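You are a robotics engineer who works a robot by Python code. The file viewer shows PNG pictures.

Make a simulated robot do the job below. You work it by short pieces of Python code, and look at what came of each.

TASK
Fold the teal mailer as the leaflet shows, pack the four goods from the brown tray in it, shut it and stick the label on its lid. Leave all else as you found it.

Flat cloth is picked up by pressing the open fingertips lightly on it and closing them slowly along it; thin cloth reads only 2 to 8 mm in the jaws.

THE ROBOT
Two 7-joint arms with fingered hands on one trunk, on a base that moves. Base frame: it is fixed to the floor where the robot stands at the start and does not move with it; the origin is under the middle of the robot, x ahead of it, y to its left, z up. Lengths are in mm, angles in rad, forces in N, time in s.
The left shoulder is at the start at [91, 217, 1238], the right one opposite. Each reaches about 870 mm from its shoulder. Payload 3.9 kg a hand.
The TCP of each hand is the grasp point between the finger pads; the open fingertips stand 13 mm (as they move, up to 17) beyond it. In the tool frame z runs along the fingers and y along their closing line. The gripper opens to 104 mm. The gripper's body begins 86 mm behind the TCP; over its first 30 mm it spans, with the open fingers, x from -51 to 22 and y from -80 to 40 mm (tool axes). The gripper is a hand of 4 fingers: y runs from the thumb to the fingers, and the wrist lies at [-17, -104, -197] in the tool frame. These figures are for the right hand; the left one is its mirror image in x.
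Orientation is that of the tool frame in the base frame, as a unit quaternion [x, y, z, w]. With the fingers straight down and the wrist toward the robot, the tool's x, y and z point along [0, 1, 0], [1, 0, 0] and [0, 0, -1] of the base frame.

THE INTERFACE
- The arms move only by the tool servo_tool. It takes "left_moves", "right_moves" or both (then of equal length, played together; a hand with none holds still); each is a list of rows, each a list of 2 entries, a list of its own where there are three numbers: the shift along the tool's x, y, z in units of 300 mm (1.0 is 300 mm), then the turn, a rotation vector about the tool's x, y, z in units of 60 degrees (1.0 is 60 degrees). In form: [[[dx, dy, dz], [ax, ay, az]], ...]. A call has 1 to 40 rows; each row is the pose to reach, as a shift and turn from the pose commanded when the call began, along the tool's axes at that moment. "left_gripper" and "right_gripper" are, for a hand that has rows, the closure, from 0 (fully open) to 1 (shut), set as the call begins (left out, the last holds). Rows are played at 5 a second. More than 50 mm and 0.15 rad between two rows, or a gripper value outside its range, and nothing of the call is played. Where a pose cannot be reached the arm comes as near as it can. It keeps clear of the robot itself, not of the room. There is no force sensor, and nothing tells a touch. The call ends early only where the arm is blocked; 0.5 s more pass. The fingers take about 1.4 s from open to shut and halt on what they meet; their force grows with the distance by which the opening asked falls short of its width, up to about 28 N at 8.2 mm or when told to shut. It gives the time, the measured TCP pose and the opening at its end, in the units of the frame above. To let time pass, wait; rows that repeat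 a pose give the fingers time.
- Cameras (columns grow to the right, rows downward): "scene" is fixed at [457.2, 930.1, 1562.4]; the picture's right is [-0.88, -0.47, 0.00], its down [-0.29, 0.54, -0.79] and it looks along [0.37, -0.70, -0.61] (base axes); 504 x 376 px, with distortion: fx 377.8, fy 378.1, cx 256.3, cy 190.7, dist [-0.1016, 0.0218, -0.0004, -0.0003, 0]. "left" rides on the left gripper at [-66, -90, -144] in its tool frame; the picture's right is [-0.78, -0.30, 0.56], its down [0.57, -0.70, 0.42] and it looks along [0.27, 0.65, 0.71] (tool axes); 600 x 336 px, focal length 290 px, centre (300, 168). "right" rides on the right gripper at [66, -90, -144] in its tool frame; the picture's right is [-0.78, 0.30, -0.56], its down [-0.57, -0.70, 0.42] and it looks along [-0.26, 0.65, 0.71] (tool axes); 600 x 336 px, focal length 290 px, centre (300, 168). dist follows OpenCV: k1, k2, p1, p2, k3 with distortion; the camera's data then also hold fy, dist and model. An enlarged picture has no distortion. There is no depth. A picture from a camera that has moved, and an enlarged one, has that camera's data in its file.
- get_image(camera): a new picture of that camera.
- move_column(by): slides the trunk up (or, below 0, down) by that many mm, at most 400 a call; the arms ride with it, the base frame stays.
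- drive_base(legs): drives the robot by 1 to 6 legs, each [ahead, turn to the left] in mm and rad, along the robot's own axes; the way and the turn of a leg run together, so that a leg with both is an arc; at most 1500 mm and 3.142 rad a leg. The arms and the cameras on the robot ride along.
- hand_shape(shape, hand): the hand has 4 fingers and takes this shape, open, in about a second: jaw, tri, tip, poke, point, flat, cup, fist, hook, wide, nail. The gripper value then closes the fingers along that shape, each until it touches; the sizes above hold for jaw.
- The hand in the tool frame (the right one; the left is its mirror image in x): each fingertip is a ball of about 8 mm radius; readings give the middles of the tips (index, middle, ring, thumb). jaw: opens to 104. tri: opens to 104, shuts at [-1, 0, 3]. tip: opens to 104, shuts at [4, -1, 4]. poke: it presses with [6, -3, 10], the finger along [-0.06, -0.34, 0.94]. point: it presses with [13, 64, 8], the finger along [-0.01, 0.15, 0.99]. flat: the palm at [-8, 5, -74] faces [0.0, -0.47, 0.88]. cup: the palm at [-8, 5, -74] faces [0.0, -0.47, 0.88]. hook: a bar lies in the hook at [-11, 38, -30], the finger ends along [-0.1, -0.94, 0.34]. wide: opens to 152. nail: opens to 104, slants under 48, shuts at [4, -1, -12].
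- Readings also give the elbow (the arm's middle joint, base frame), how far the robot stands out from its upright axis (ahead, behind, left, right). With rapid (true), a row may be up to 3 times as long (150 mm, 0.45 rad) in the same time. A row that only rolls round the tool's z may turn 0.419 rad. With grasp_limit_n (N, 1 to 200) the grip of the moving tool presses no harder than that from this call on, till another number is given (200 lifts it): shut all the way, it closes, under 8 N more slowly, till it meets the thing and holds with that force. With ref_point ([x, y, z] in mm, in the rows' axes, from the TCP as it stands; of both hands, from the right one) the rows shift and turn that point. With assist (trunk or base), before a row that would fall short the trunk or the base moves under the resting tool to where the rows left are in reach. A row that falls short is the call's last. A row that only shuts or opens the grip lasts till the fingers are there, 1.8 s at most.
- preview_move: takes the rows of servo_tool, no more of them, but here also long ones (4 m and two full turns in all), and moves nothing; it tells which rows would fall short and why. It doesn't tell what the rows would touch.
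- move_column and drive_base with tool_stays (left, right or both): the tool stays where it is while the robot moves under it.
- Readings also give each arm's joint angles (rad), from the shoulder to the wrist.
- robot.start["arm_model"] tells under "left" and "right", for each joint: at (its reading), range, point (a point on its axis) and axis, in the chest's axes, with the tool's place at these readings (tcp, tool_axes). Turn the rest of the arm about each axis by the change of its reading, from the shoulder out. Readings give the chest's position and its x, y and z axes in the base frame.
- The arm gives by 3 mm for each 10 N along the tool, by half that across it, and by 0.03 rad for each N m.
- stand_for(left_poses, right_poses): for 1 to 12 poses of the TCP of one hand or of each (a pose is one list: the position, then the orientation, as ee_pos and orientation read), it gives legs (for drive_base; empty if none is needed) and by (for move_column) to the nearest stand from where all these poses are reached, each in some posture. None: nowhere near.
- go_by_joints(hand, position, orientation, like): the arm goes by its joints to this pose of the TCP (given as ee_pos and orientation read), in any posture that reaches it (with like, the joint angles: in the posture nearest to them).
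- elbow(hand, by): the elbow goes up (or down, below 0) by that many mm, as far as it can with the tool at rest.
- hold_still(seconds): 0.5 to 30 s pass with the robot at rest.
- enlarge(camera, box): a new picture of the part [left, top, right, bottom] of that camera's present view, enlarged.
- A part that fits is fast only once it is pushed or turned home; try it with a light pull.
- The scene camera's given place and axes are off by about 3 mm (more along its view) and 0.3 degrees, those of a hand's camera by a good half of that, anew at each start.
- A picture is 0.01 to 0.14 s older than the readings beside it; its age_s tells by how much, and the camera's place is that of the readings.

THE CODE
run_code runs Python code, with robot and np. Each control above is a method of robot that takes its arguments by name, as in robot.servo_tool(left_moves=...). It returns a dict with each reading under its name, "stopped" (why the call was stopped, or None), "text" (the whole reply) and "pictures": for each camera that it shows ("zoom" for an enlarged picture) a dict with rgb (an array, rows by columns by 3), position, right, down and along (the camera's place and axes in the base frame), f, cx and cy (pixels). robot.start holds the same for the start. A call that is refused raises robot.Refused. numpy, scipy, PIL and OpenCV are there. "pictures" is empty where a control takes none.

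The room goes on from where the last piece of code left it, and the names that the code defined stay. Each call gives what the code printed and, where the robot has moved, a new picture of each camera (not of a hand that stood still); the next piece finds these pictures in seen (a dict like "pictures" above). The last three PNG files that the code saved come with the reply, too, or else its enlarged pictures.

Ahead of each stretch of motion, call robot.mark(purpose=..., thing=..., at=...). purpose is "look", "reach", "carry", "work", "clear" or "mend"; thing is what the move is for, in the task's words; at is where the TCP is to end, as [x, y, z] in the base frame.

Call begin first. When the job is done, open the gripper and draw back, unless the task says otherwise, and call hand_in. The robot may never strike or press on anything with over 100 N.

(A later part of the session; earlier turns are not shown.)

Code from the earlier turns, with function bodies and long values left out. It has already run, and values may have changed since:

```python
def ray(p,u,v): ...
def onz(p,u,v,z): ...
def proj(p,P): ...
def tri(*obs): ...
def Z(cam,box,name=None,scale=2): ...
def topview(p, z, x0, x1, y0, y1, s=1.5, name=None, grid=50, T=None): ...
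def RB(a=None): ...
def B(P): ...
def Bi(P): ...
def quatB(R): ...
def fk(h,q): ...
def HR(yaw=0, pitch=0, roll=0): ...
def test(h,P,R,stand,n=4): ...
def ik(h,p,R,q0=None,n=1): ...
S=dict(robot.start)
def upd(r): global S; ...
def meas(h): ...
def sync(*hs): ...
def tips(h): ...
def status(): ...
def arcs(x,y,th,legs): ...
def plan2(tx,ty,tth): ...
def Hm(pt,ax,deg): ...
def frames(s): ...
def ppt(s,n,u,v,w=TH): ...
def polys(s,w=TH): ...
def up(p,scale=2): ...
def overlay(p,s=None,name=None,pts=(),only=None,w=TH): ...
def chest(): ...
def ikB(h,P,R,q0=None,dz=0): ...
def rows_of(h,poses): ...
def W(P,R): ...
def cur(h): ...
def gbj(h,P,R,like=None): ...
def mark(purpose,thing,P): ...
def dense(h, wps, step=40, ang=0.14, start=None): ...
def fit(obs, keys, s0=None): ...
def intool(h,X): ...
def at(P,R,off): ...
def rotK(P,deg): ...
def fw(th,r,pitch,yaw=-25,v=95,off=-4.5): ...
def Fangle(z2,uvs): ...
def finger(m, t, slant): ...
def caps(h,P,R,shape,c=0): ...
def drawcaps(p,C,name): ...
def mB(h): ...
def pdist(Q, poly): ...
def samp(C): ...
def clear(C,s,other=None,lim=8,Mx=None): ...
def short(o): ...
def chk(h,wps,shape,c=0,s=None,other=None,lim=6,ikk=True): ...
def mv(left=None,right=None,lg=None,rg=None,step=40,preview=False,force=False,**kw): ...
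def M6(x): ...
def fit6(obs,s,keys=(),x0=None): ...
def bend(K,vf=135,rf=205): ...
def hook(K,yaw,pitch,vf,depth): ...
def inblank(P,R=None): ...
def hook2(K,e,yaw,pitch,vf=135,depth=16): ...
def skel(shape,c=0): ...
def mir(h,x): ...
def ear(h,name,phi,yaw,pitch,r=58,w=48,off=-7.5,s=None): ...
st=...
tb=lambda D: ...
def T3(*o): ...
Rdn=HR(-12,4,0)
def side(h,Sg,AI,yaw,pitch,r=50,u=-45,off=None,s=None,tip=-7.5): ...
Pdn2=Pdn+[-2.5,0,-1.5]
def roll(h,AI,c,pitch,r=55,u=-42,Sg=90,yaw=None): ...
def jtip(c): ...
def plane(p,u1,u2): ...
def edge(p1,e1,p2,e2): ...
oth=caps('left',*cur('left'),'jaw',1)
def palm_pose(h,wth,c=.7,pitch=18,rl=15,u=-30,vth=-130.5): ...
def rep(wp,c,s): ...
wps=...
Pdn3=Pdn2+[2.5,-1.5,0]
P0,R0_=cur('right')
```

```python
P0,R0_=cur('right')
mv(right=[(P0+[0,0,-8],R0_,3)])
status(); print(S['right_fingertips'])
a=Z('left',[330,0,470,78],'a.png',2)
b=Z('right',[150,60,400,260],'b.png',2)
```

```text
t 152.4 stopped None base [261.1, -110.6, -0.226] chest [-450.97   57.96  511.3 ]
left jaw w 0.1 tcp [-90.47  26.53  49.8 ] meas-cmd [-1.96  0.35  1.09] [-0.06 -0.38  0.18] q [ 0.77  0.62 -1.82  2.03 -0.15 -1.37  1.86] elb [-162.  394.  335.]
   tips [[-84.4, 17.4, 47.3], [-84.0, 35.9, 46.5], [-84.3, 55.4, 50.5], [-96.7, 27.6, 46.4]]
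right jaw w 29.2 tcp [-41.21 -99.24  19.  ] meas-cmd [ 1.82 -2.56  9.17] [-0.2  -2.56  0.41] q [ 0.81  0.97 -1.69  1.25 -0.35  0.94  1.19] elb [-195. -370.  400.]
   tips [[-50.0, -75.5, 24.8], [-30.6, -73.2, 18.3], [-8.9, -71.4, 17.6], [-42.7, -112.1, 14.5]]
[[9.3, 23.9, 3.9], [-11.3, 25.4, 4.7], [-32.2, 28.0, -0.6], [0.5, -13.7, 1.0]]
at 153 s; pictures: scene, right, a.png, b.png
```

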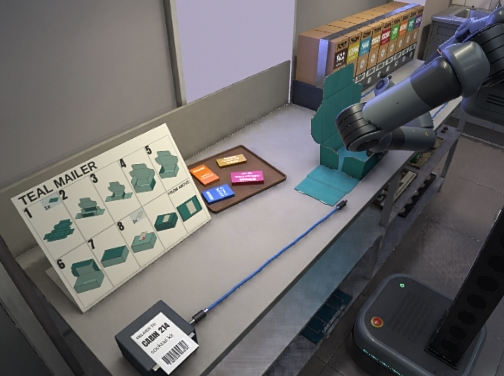

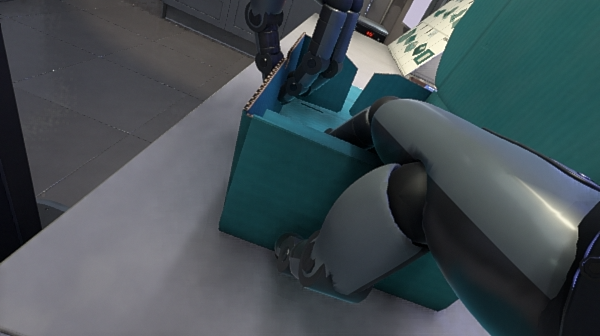

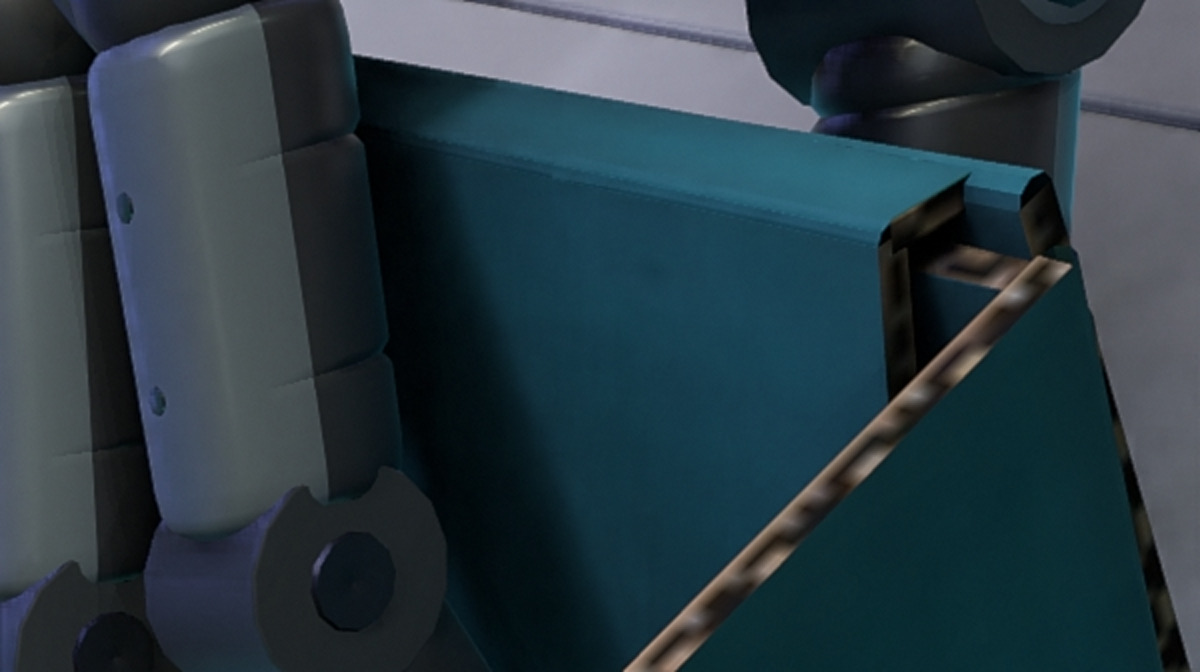

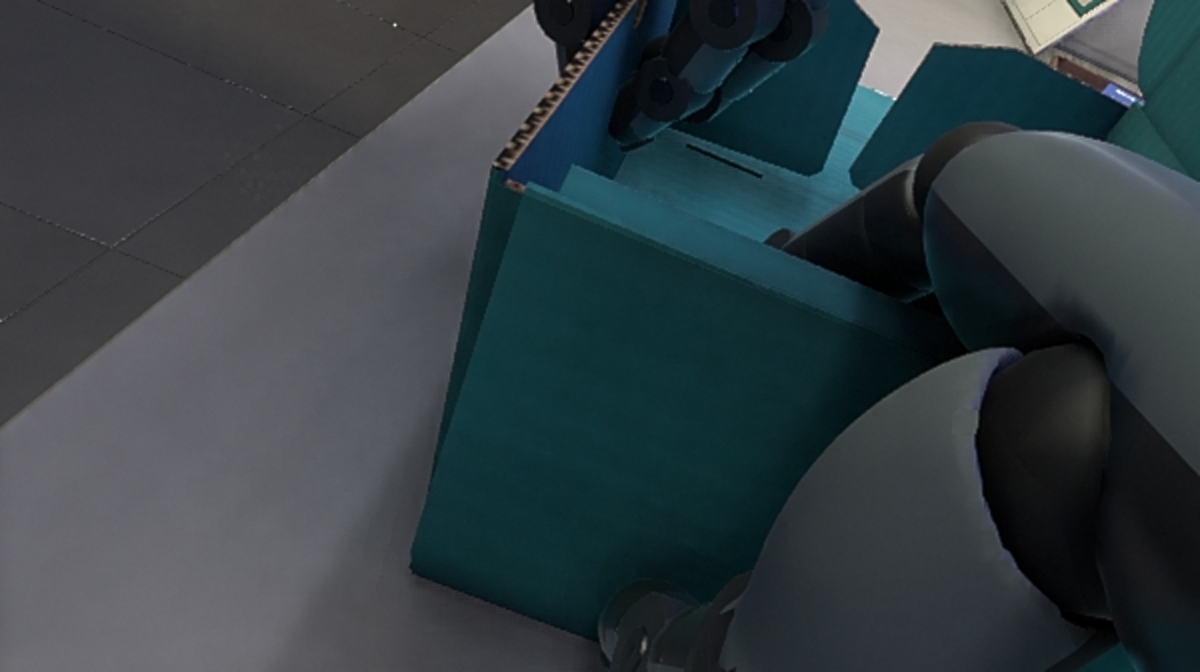

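```python
for A in (63,70,77,84,90):
    s=dict(st,AR=A,IR=165-A)
    p1=proj(a,B(ppt(s,'AR',-74,-203,0)))[0];p2=proj(a,B(ppt(s,'AR',-74,-209.5,0)))[0]; print(A,p1.round(),(p2-p1).round(),round((p2-p1)[1]/(p2-p1)[0],2))
for AI in (155,160,165,170,175,180):
    s=dict(st,AR=75,IR=AI-75)
    p1=proj(a,B(ppt(s,'IR',-74,-209.5,0)))[0];p2=proj(a,B(ppt(s,'IR',-73,-235.5,0)))[0]; print(AI,(p2-p1).round(),round((p2-p1)[0]/(p2-p1)[1],3))
a2=Z('left',[410,5,470,55],'a.png',2)
```

```text
63 [1024.  104.] [-86.  34.] -0.39
70 [1021.  105.] [-87.  48.] -0.56
77 [1019.  106.] [-87.  62.] -0.72
84 [1016.  108.] [-85.  75.] -0.88
90 [1014.  110.] [-82.  84.] -1.03
155 [-40. 416.] -0.097
160 [-13. 401.] -0.033
165 [ 14. 383.] 0.036
170 [ 41. 363.] 0.112
175 [ 67. 340.] 0.197
180 [ 93. 315.] 0.294
at 153 s; pictures: a.png
```

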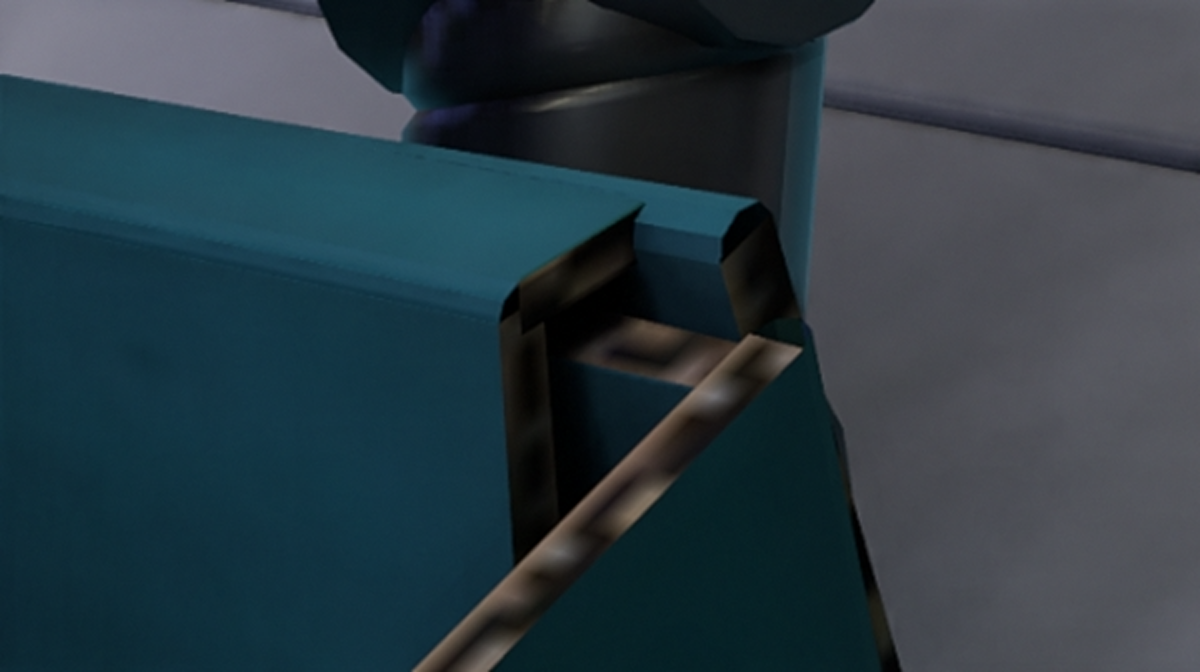

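```python
P0,R0_=cur('right'); _,R1=inblank([0,0,0],HR(90,14,20))
mv(right=[(P0+[0,-4,0],R1,2),(P0+[0,-4,0],R1,4)],rg=1)
status(); print(S['right_fingertips'])
a=Z('left',[410,5,470,55],'a.png',2)
b=Z('left',[300,40,440,140],'b.png',2)
```

```text
t 154.4 stopped None base [261.2, -110.6, -0.226] chest [-449.93   58.38  510.  ]
left jaw w 0.1 tcp [-90.3   26.66  49.7 ] meas-cmd [-1.79  0.49  0.99] [ 0.02 -0.3   0.18] q [ 0.77  0.62 -1.82  2.03 -0.15 -1.38  1.86] elb [-162.  394.  335.]
   tips [[-84.2, 17.5, 47.2], [-83.9, 36.1, 46.4], [-84.1, 55.5, 50.5], [-96.6, 27.8, 46.3]]
right jaw w 18.0 tcp [ -40.25 -102.31   19.5 ] meas-cmd [ 2.79 -1.63  9.67] [ 0.62 -2.95 -0.21] q [ 0.83  0.99 -1.71  1.28 -0.38  0.91  1.22] elb [-191. -371.  404.]
   tips [[-48.1, -86.4, 21.9], [-30.2, -84.3, 18.0], [-9.8, -81.5, 14.6], [-40.9, -113.2, 16.3]]
[[7.7, 15.7, 3.9], [-10.6, 17.6, 2.8], [-31.1, 20.3, 0.7], [0.0, -11.4, 0.5]]
at 154 s; pictures: scene, right, a.png, b.png
```

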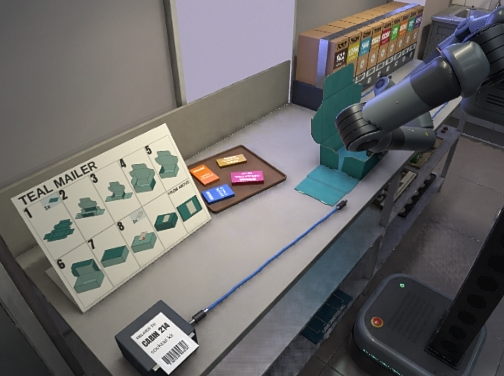

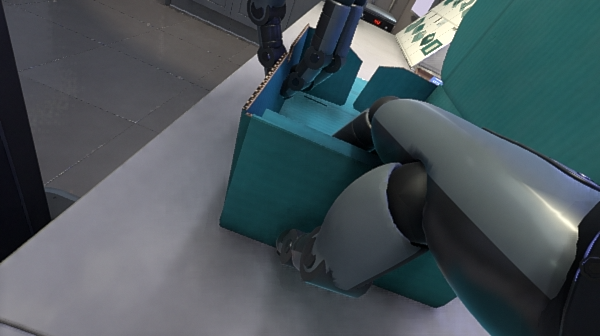

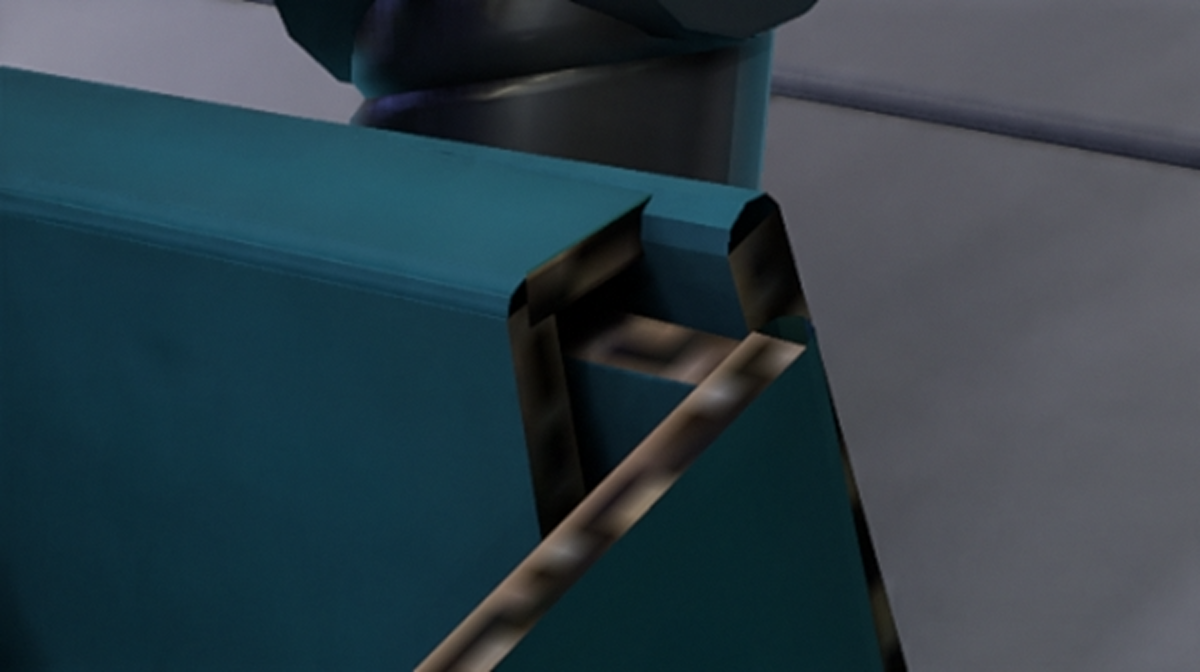

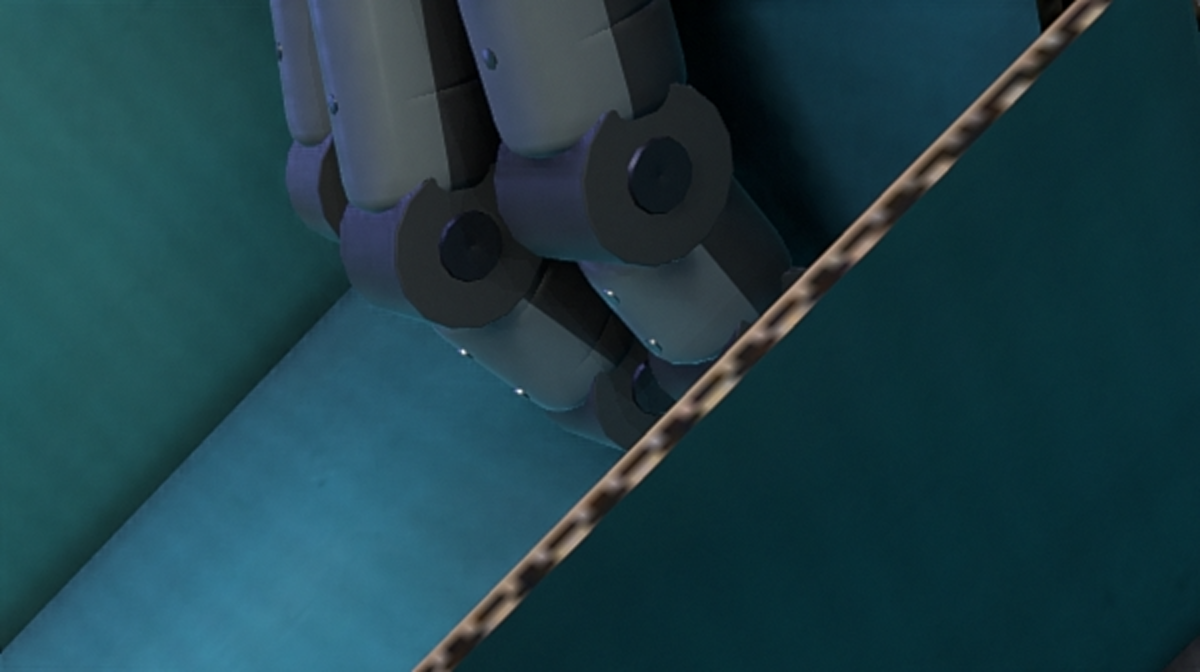

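```python
st.update(AR=74,IR=99)
Pl0,Rl0=cur('left')
Rv=HR(-72,0); Pv=np.array([-15,140,112.])
wl=[(Pl0+[0,0,3],Rl0,1),(Pl0+[0,3,62],HR(-15,3),2),(np.array([-55,90,118.]),HR(-45,0)),(Pv,Rv)]
oth=caps('right',*mB('right'),'jaw',.85)
chk('left',wl,'jaw',.6,st,oth,lim=12)
mark('look','tabs of the right inner wall',Pv)
mv(left=wl,lg=.6)
status()
a=Z('left',[150,0,450,168],'a.png',2)
```

```text
0 [-89.  26.  52.] ik0.0 q[0.8, 0.6, -1.8, 2.0, -0.1, -1.4, 1.9] 
1 [-89.  29. 111.] ik0.0 q[0.8, 0.7, -1.8, 2.2, -0.0, -1.4, 1.8] 
2 [-55.  90. 118.] ik0.0 q[1.1, 1.1, -1.9, 2.3, 0.1, -0.7, 1.3] 
3 [-15. 140. 112.] ik0.0 q[1.5, 1.1, -2.2, 2.0, 0.1, -0.1, 1.1] 
TEXT ["left joints allow a turn about the tool's z of: [3.665, -2.618]"]
t 157.9 stopped None base [261.1, -110.6, -0.226] chest [-450.     58.68  512.4 ]
left jaw w 39.9 tcp [-14.98 140.48 111.1 ] meas-cmd [ 0.02  0.48 -0.9 ] [-0.22 -0.06  0.06] q [ 1.41  1.15 -2.17  2.09  0.41 -0.12  0.83] elb [-149.  477.  541.]
   tips [[-15.1, 111.3, 107.2], [3.6, 116.7, 107.6], [23.6, 123.0, 109.9], [-23.6, 167.6, 107.7]]
right jaw w 16.9 tcp [ -40.63 -100.04   18.5 ] meas-cmd [2.4  0.64 8.67] [ 0.53 -2.97 -0.08] q [ 0.83  0.98 -1.71  1.27 -0.38  0.92  1.22] elb [-195. -368.  407.]
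   tips [[-48.5, -84.1, 20.9], [-30.3, -82.2, 16.8], [-9.7, -81.7, 15.6], [-41.3, -111.0, 15.3]]
at 158 s; pictures: scene, left, a.png
```

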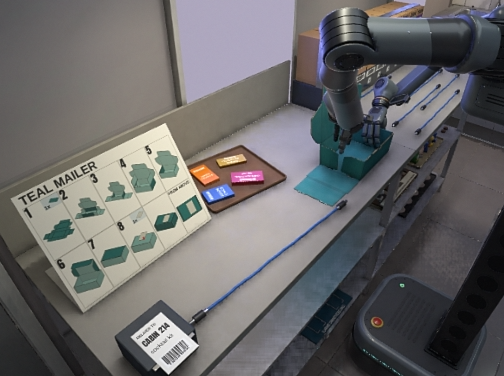

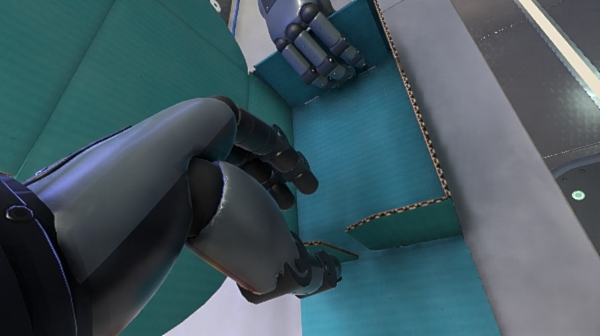

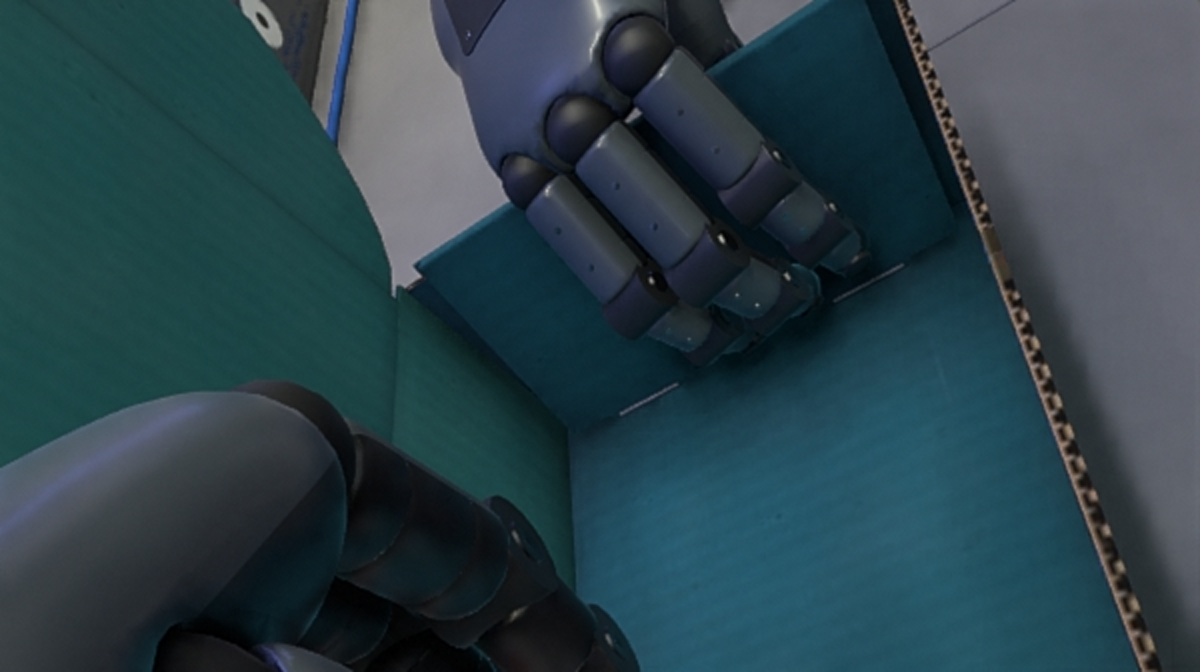

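```python
a=Z('left',[340,45,400,85],'a.png',2)
b=Z('left',[280,80,340,120],'b.png',2)
c=Z('scene',[350,115,400,155],'c.png',2)
```

```text
at 158 s; pictures: a.png, b.png, c.png
```

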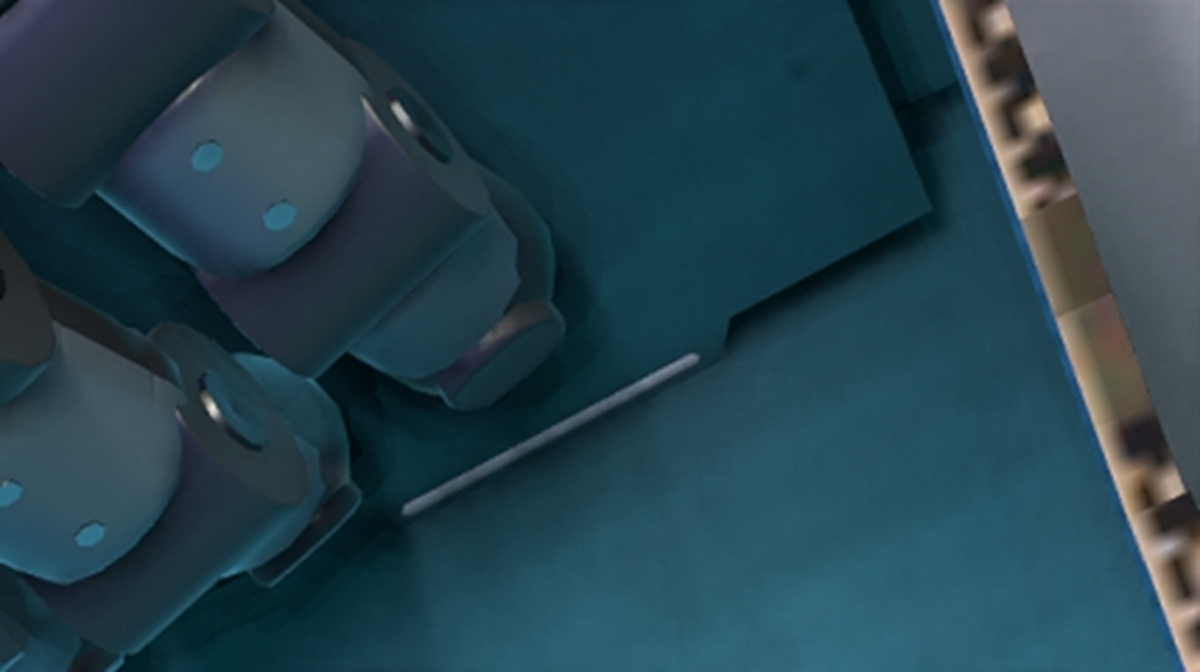

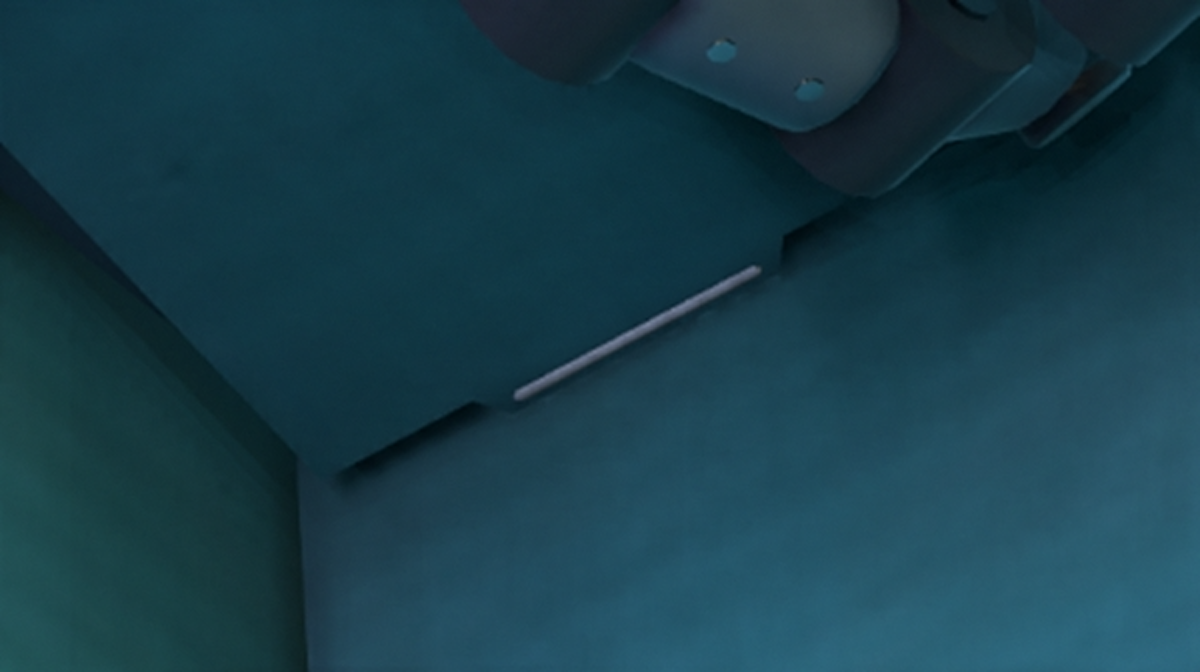

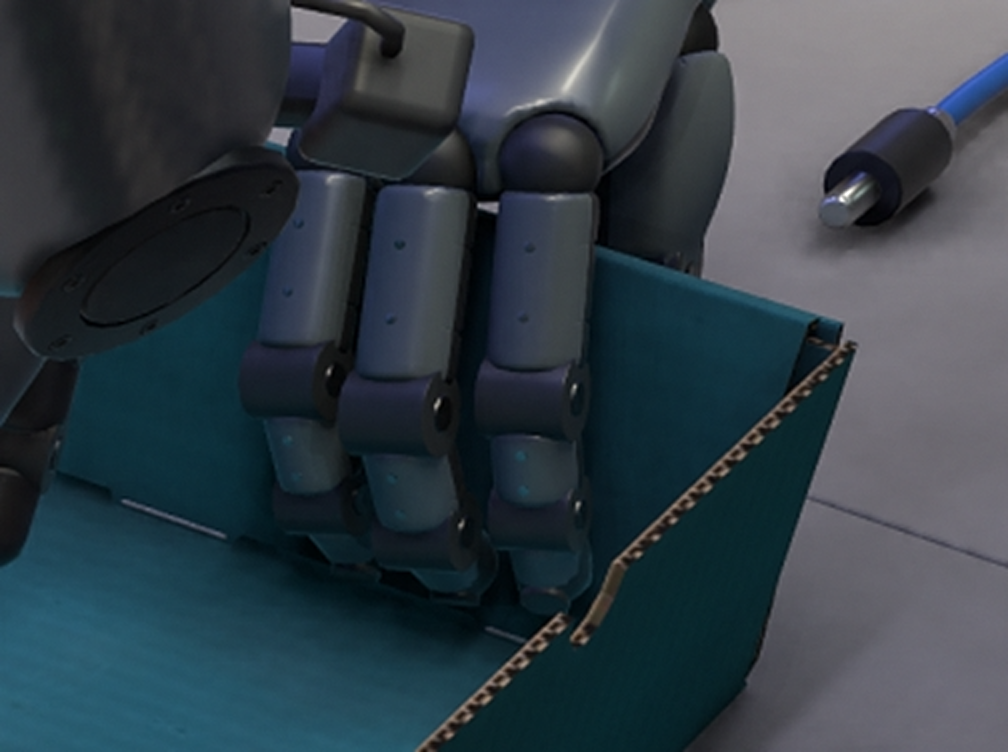

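```python
P0,R0_=cur('right')
mark('work','right inner wall of the mailer',P0+[0,0,9])
mv(right=[(P0+[1,0,9],R0_,2),(P0+[1,0,9],R0_,3)],rg=1)
status(); print(S['right_fingertips'])
a=Z('left',[340,45,400,85],'a.png',2)
b=Z('left',[280,80,340,120],'b.png',2)
c=Z('scene',[350,115,400,155],'c.png',2)
```

```text
t 159.0 stopped None base [261.2, -110.6, -0.226] chest [-446.9   57.6  511.9]
left jaw w 39.9 tcp [-14.31 140.22 111.7 ] meas-cmd [ 0.69  0.22 -0.3 ] [-0.14  0.08  0.06] q [ 1.42  1.15 -2.17  2.09  0.41 -0.12  0.83] elb [-149.  477.  541.]
   tips [[-14.5, 111.0, 107.8], [4.3, 116.4, 108.1], [24.3, 122.7, 110.4], [-23.0, 167.4, 108.3]]
right jaw w 13.0 tcp [ -40.09 -101.15   20.6 ] meas-cmd [ 1.95 -0.47  1.77] [-0.06 -1.85 -0.09] q [ 0.84  0.99 -1.72  1.28 -0.39  0.92  1.24] elb [-190. -370.  404.]
   tips [[-47.8, -86.6, 22.8], [-30.4, -84.0, 16.9], [-9.0, -83.1, 16.1], [-40.4, -110.2, 17.1]]
[[7.6, 14.3, 3.7], [-10.8, 16.3, 4.4], [-31.4, 18.0, -1.3], [-0.5, -9.6, 1.2]]
at 159 s; pictures: scene, right, a.png, b.png, c.png
```

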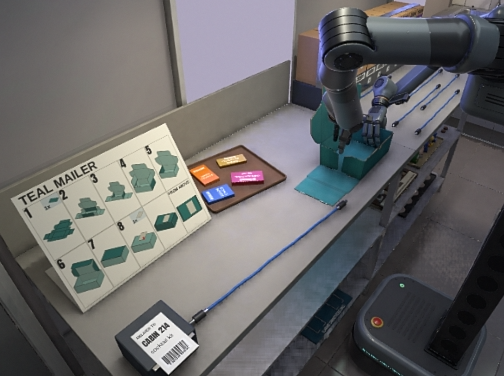

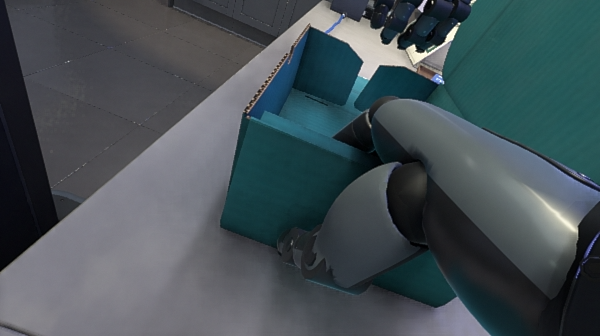

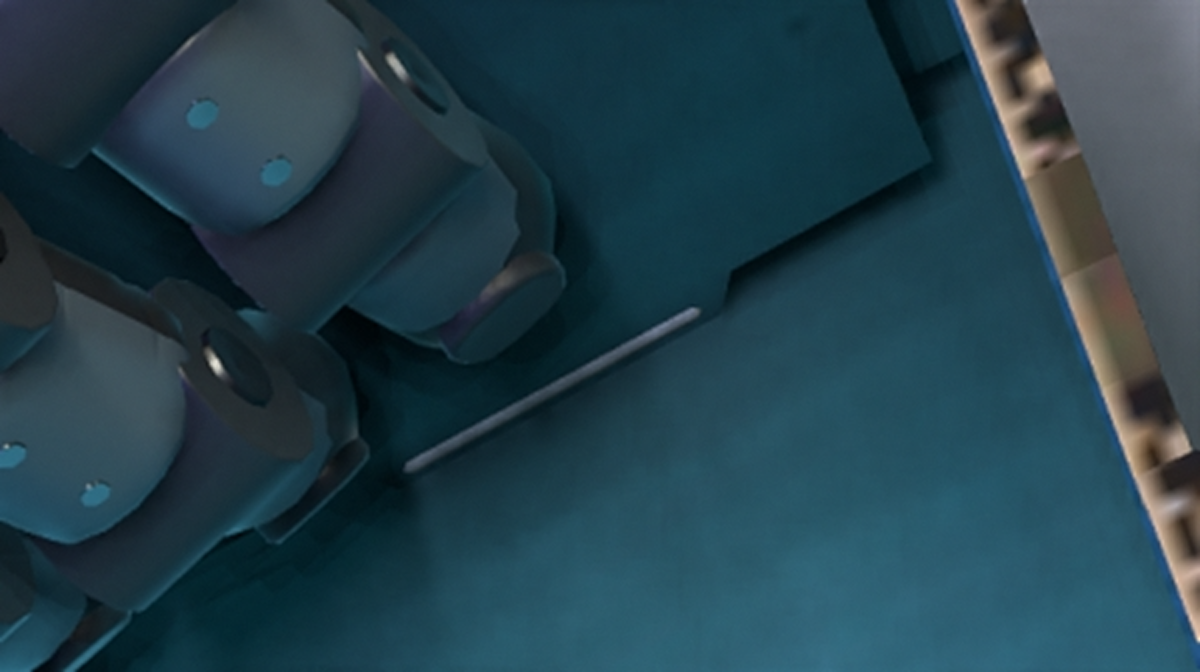

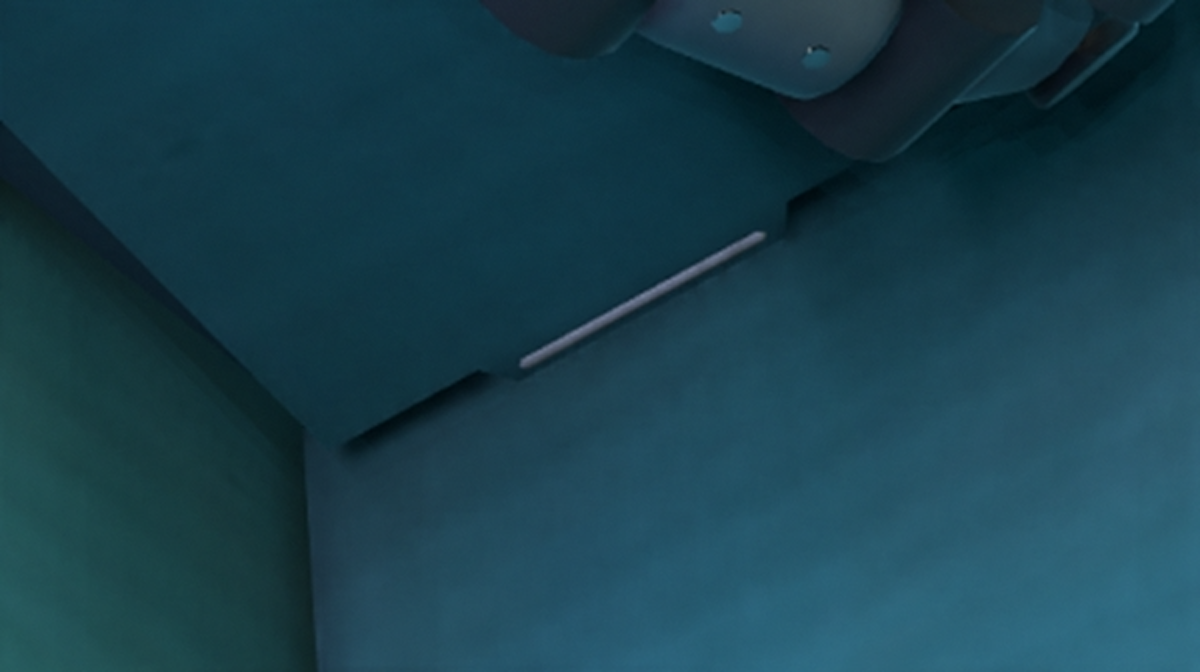

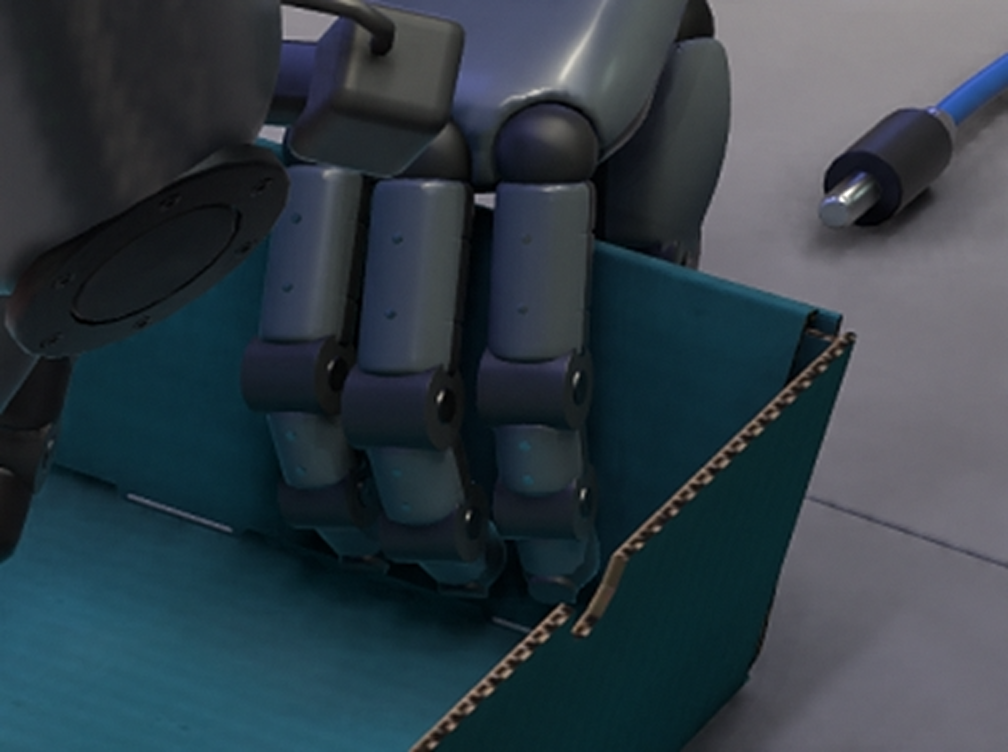

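```python
d=Z('right',[200,0,460,250],'a.png',2)
e=Z('left',[330,150,480,260],'b.png',2)
f=Z('scene',[285,120,400,215],'c.png',2)
T3((b,523,363),(c,129,496)); T3((b,763,236),(c,231,528)); T3((b,342,445),(c,62,467));T3((a,408,468),(c,494,620))
```

```text
[ 34.3 -72.2  14.9] blank [ 44.2 -90.8  14.9] [0.2, 0.2]
[ 11.  -70.3  17.1] blank [ 21.  -88.1  17.1] [0.6, 0.6]
[ 49.4 -70.4  17.2] blank [ 59.5 -89.6  17.2] [0.6, 0.6]
[-41.2 -83.1   9.2] blank [-31.6 -99.    9.2] [1.5, 1.5]
at 159 s; pictures: a.png, b.png, c.png
```

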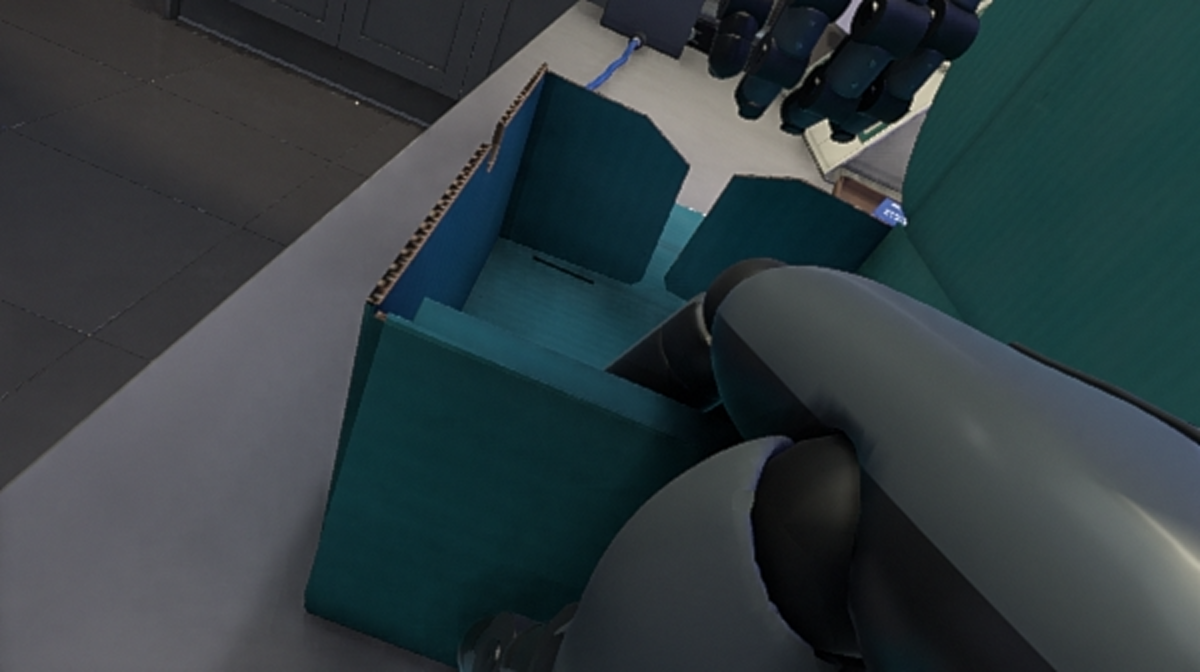

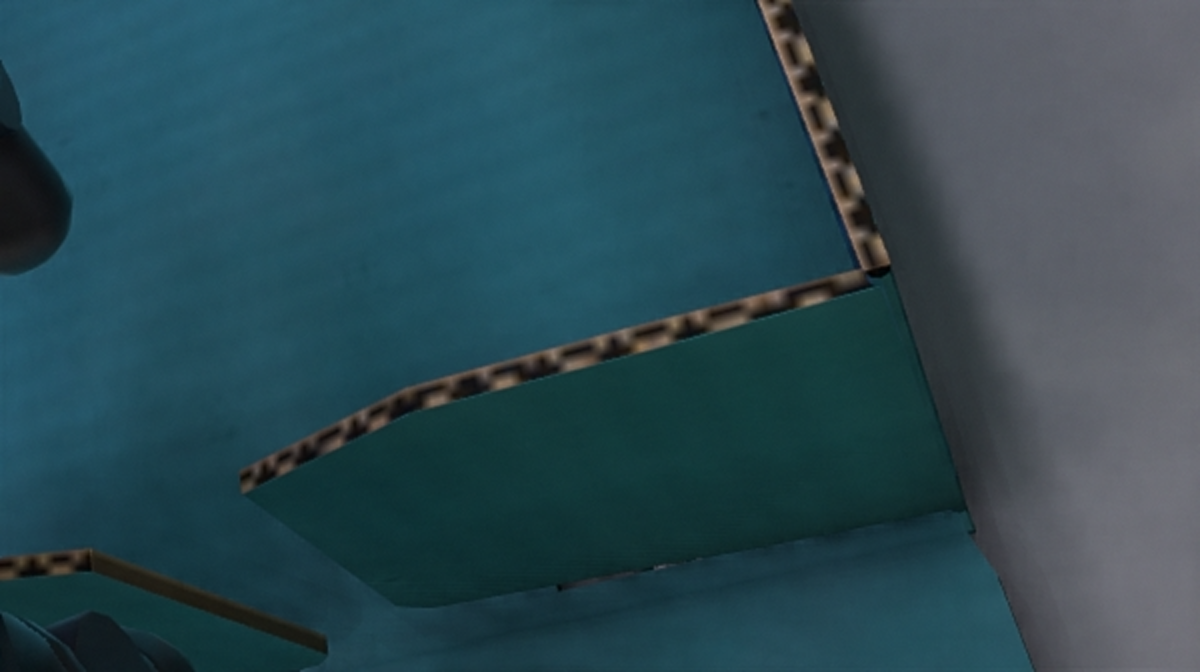

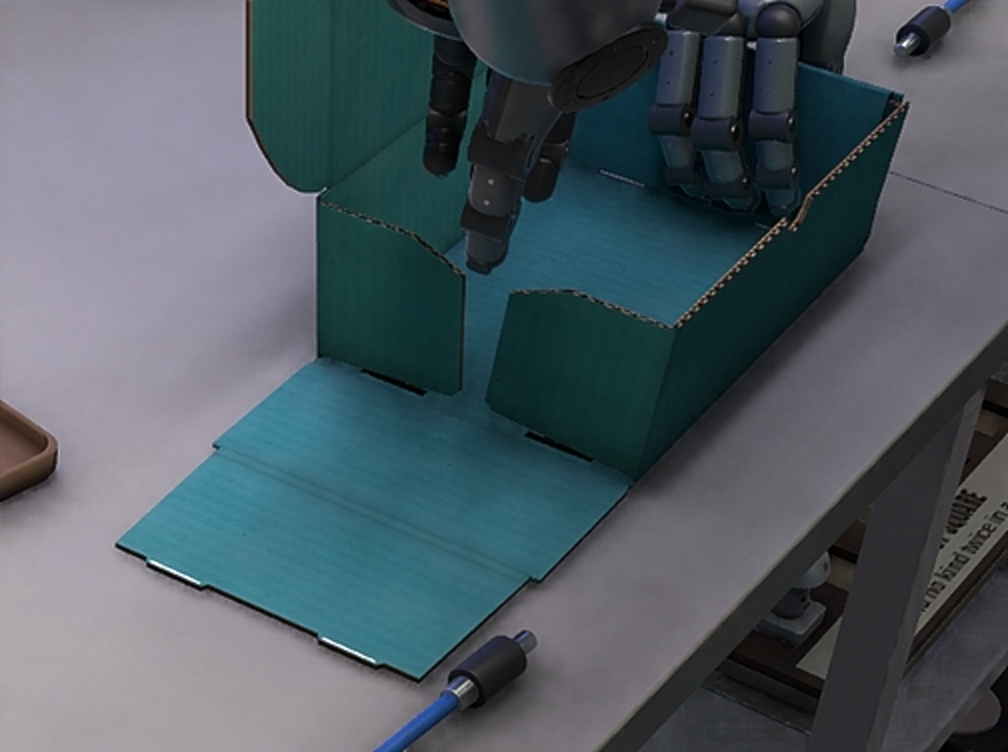

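```python
obs=[(f,(116,544),'IL',(71,287.5)),(f,(419,679),'IL',(-71,287.5)),(f,(213,444),'SL',(78,203)),(f,(538,580),'SL',(-78,203)),(f,(632,484),'SL',(-78,121.5)),
(f,(318,198),'K',(157.5,118)),(f,(463,273),'KL',(140,190.5)),(f,(510,294),'FL',(-140,190.5)),(f,(677,327),'F',(-157.5,118,0)),(f,(908,103),'F',(-157.5,-118,0)),(f,(864,250),'base',(-78,-121.5,0)),
(d,(305,607),'base',(-78,-123,0)),(d,(546,66),'F',(-157.5,118)),(d,(689,166),'FL',(-140,190.5)),(d,(735,176),'KL',(140,190.5)),(e,(890,266),'F',(-157.5,118,0)),(e,(240,472),'FL',(-140,190.5))]
s2=fit(obs,['du','dv','da','F','K','KL','FL'])
st.update({k:float(s2[k]) for k in ['du','dv','da','F','K','KL','FL']})
M0=np.linalg.inv(frames(st)['base'])
def onw(p,u,v,w): 
    P=Bi(onz(p,u,v,822+w)); return (M0@np.r_[P,1])[:3].round(1)
print('capsule',onw(b,523,363,4),onw(b,763,236,4),onw(a,408,468,4),onw(a,697,314,4),onw(c,129,496,4),onw(c,231,528,4))
print('left slots',onw(f,361,370,2.7),onw(f,422,394,2.7),onw(f,525,435,2.7),onw(f,590,461,2.7))
print('left capsule',onw(f,149,561,2),onw(f,199,584,2),onw(f,323,639,2),onw(f,376,663,2))
print('ear bottom',onw(a,915,78,5))
```

```text
{'du': -11.6, 'dv': 15.6, 'da': 1.7, 'F': 86.8, 'K': 83.0, 'KL': 87.7, 'FL': 90.6} res [1.  0.9 1.3 0.8 1.7 0.3 0.5 0.6 1.2 0.8 1.8 3.5 0.5 0.7 1.3 1.7 0.9]
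capsule [  49.4 -102.1    4. ] [  26.5 -101.9    4. ] [ -30.4 -102.5    4. ] [ -53.3 -102.4    4. ] [  50.1 -107.3    4. ] [  27.6 -108.5    4. ]
left slots [ 55.4 114.7   2.7] [ 24.9 114.4   2.7] [-25.2 114.2   2.7] [-55.9 114.2   2.7]
left capsule [ 53.6 288.    2. ] [ 29.4 288.2   2. ] [-27.8 287.4   2. ] [-51.6 287.3   2. ]
ear bottom [ -72.5 -112.6    5. ]
at 159 s; pictures: none, as the robot has not moved
```

```python
Pm,Rm=mB('right')
mv(right=[(Pm+[0,-1,3],Rm,2),(Pm+[0,-1,3],Rm,4)],rg=1)
status(); print(S['right_fingertips'])
a=Z('left',[340,45,400,85],'a.png',2)
b=Z('left',[280,80,340,120],'b.png',2)
```

```text
t 160.3 stopped None base [261.1, -110.6, -0.226] chest [-446.45   57.39  511.9 ]
left jaw w 39.9 tcp [-13.95 139.99 111.4 ] meas-cmd [ 1.05 -0.01 -0.6 ] [-0.14  0.08  0.06] q [ 1.41  1.15 -2.17  2.09  0.41 -0.12  0.83] elb [-149.  477.  541.]
   tips [[-14.1, 110.8, 107.5], [4.6, 116.2, 107.8], [24.7, 122.5, 110.1], [-22.6, 167.1, 108.0]]
right jaw w 11.9 tcp [ -40.86 -103.26   23.1 ] meas-cmd [-0.78 -1.11 -0.5 ] [-0.23 -0.25 -0.1 ] q [ 0.84  1.   -1.72  1.29 -0.39  0.91  1.24] elb [-189. -372.  409.]
   tips [[-48.5, -89.3, 24.9], [-30.7, -88.0, 20.1], [-9.9, -86.4, 17.8], [-40.9, -112.3, 20.1]]
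[[7.5, 13.6, 3.8], [-11.0, 14.7, 3.1], [-31.5, 16.7, -0.7], [-0.7, -9.5, 0.7]]
at 160 s; pictures: scene, a.png, b.png
```

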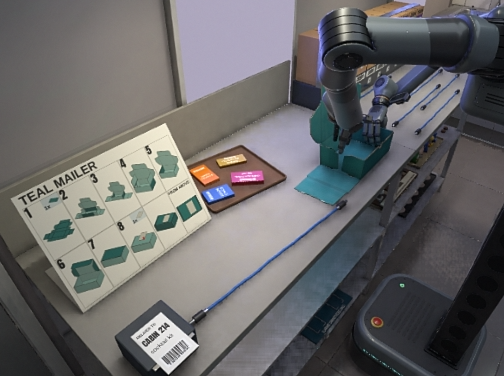

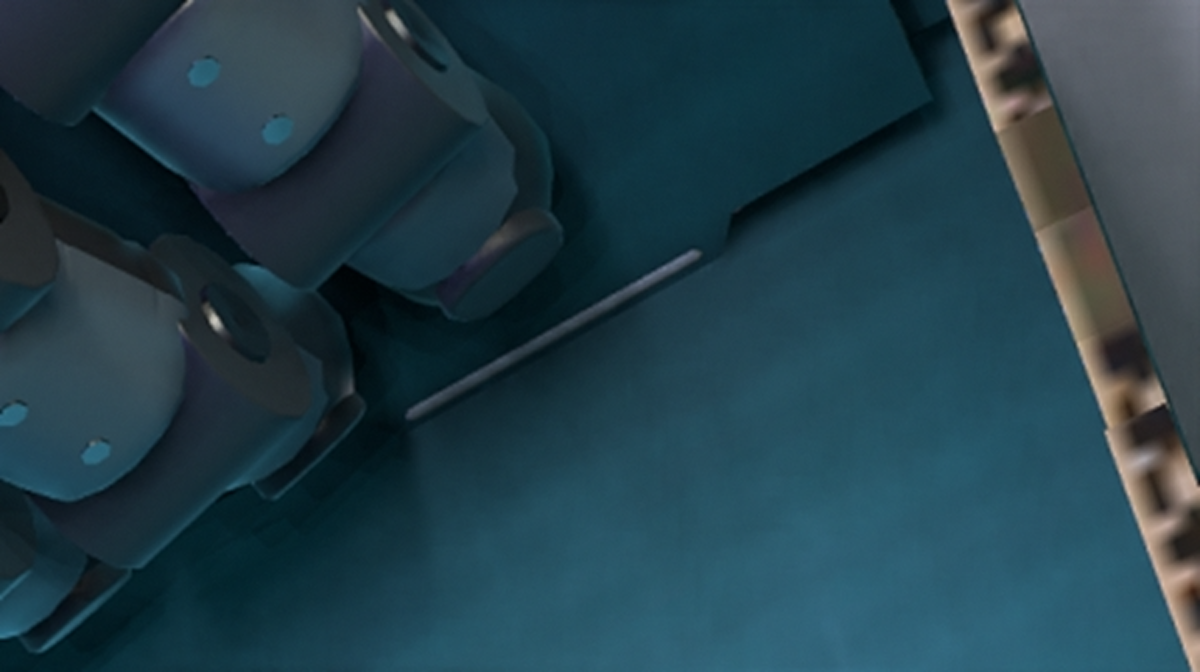

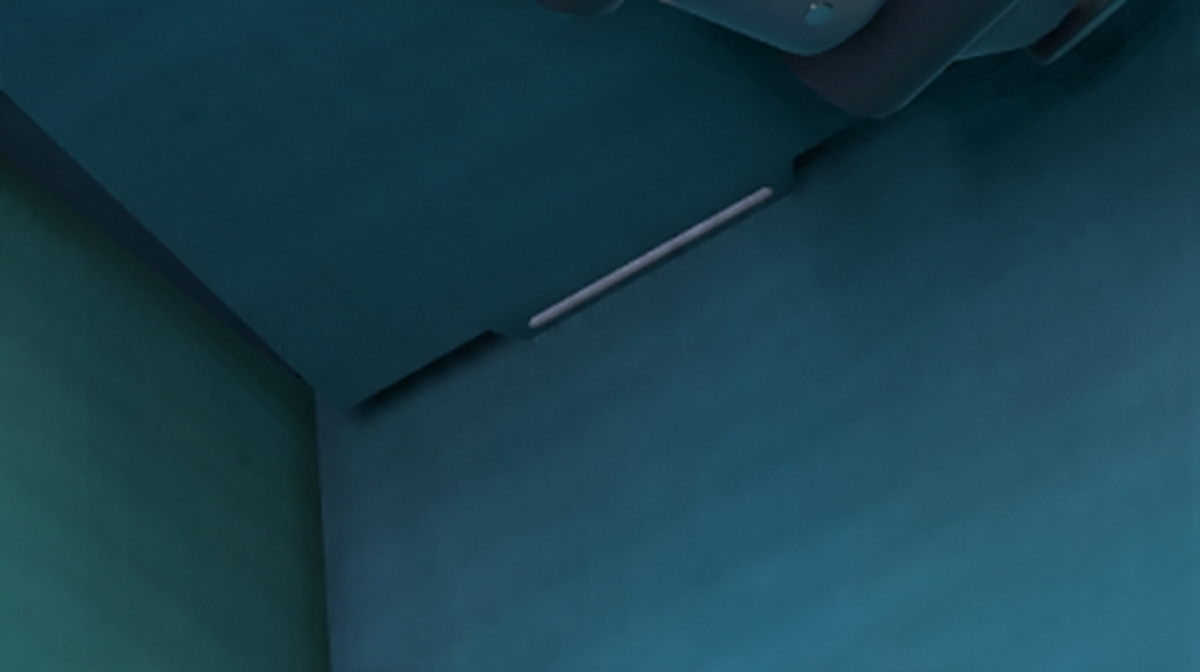

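```python
Rh=HR(-80,0); Ph=np.array([-28,50,14.7])
oth=caps('right',*mB('right'),'jaw',.9)
wl=[(np.array([-22,85,100.]),HR(-76,0)),(Ph+[0,6,45],Rh),(Ph+[0,0,4],Rh,2),(Ph+[0,0,-8],Rh,2)]
chk('left',wl[:3],'jaw',.6,st,oth,lim=12)
mark('reach','base of the mailer',Ph)
mv(left=wl)
P0,R0_=cur('right')
mark('work','right inner wall of the mailer',P0+[0,-12,-6])
mv(right=[(P0+[0,-3,-6],R0_,1),(P0+[0,-12,-6],R0_,3),(P0+[0,-12,-6],R0_,1)],rg=1)
status(); print(S['right_fingertips'])
a=Z('left',[200,0,460,146],'a.png',2)
```

```text
0 [-22.  85. 100.] ik0.0 q[1.4, 1.0, -2.1, 2.0, 0.4, -0.2, 0.9] 
1 [-28.  56.  60.] ik0.0 q[1.3, 0.8, -2.1, 1.9, 0.4, -0.2, 0.8] 
2 [-28.  50.  19.] ik0.0 q[1.2, 0.8, -2.0, 1.8, 0.4, -0.2, 0.8] f12|base:4.3 f02|base:4.7 t2|base:5.1 f12|table:7.2 f02|table:7.6 t2|table:8.0 f22|base:8.3 f22|table:11.2
TEXT ["left joints allow a turn about the tool's z of: [3.142, -2.793]"]
t 163.7 stopped None base [261.1, -110.6, -0.224] chest [-450.16   60.38  511.5 ]
left jaw w 41.0 tcp [-26.73  45.51  13.1 ] meas-cmd [ 1.27 -4.49  6.4 ] [-0.63  0.23  0.04] q [ 1.17  0.74 -2.04  1.75  0.39 -0.14  0.78] elb [-108.  400.  441.]
   tips [[-30.1, 15.0, 9.2], [-10.9, 19.8, 10.1], [9.1, 22.8, 11.9], [-32.1, 71.1, 11.2]]
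right jaw w 7.8 tcp [ -41.64 -107.72   19.2 ] meas-cmd [-1.56  6.43  1.6 ] [-0.56 -1.37  0.91] q [ 0.84  1.   -1.72  1.28 -0.4   0.92  1.22] elb [-195. -374.  411.]
   tips [[-51.4, -95.6, 19.8], [-31.1, -93.7, 15.1], [-11.2, -92.6, 13.0], [-42.3, -115.1, 16.9]]
[[9.0, 11.7, 4.9], [-11.8, 13.1, 3.8], [-31.5, 14.2, 0.2], [0.3, -7.7, 0.7]]
at 164 s; pictures: scene, right, left, a.png
```

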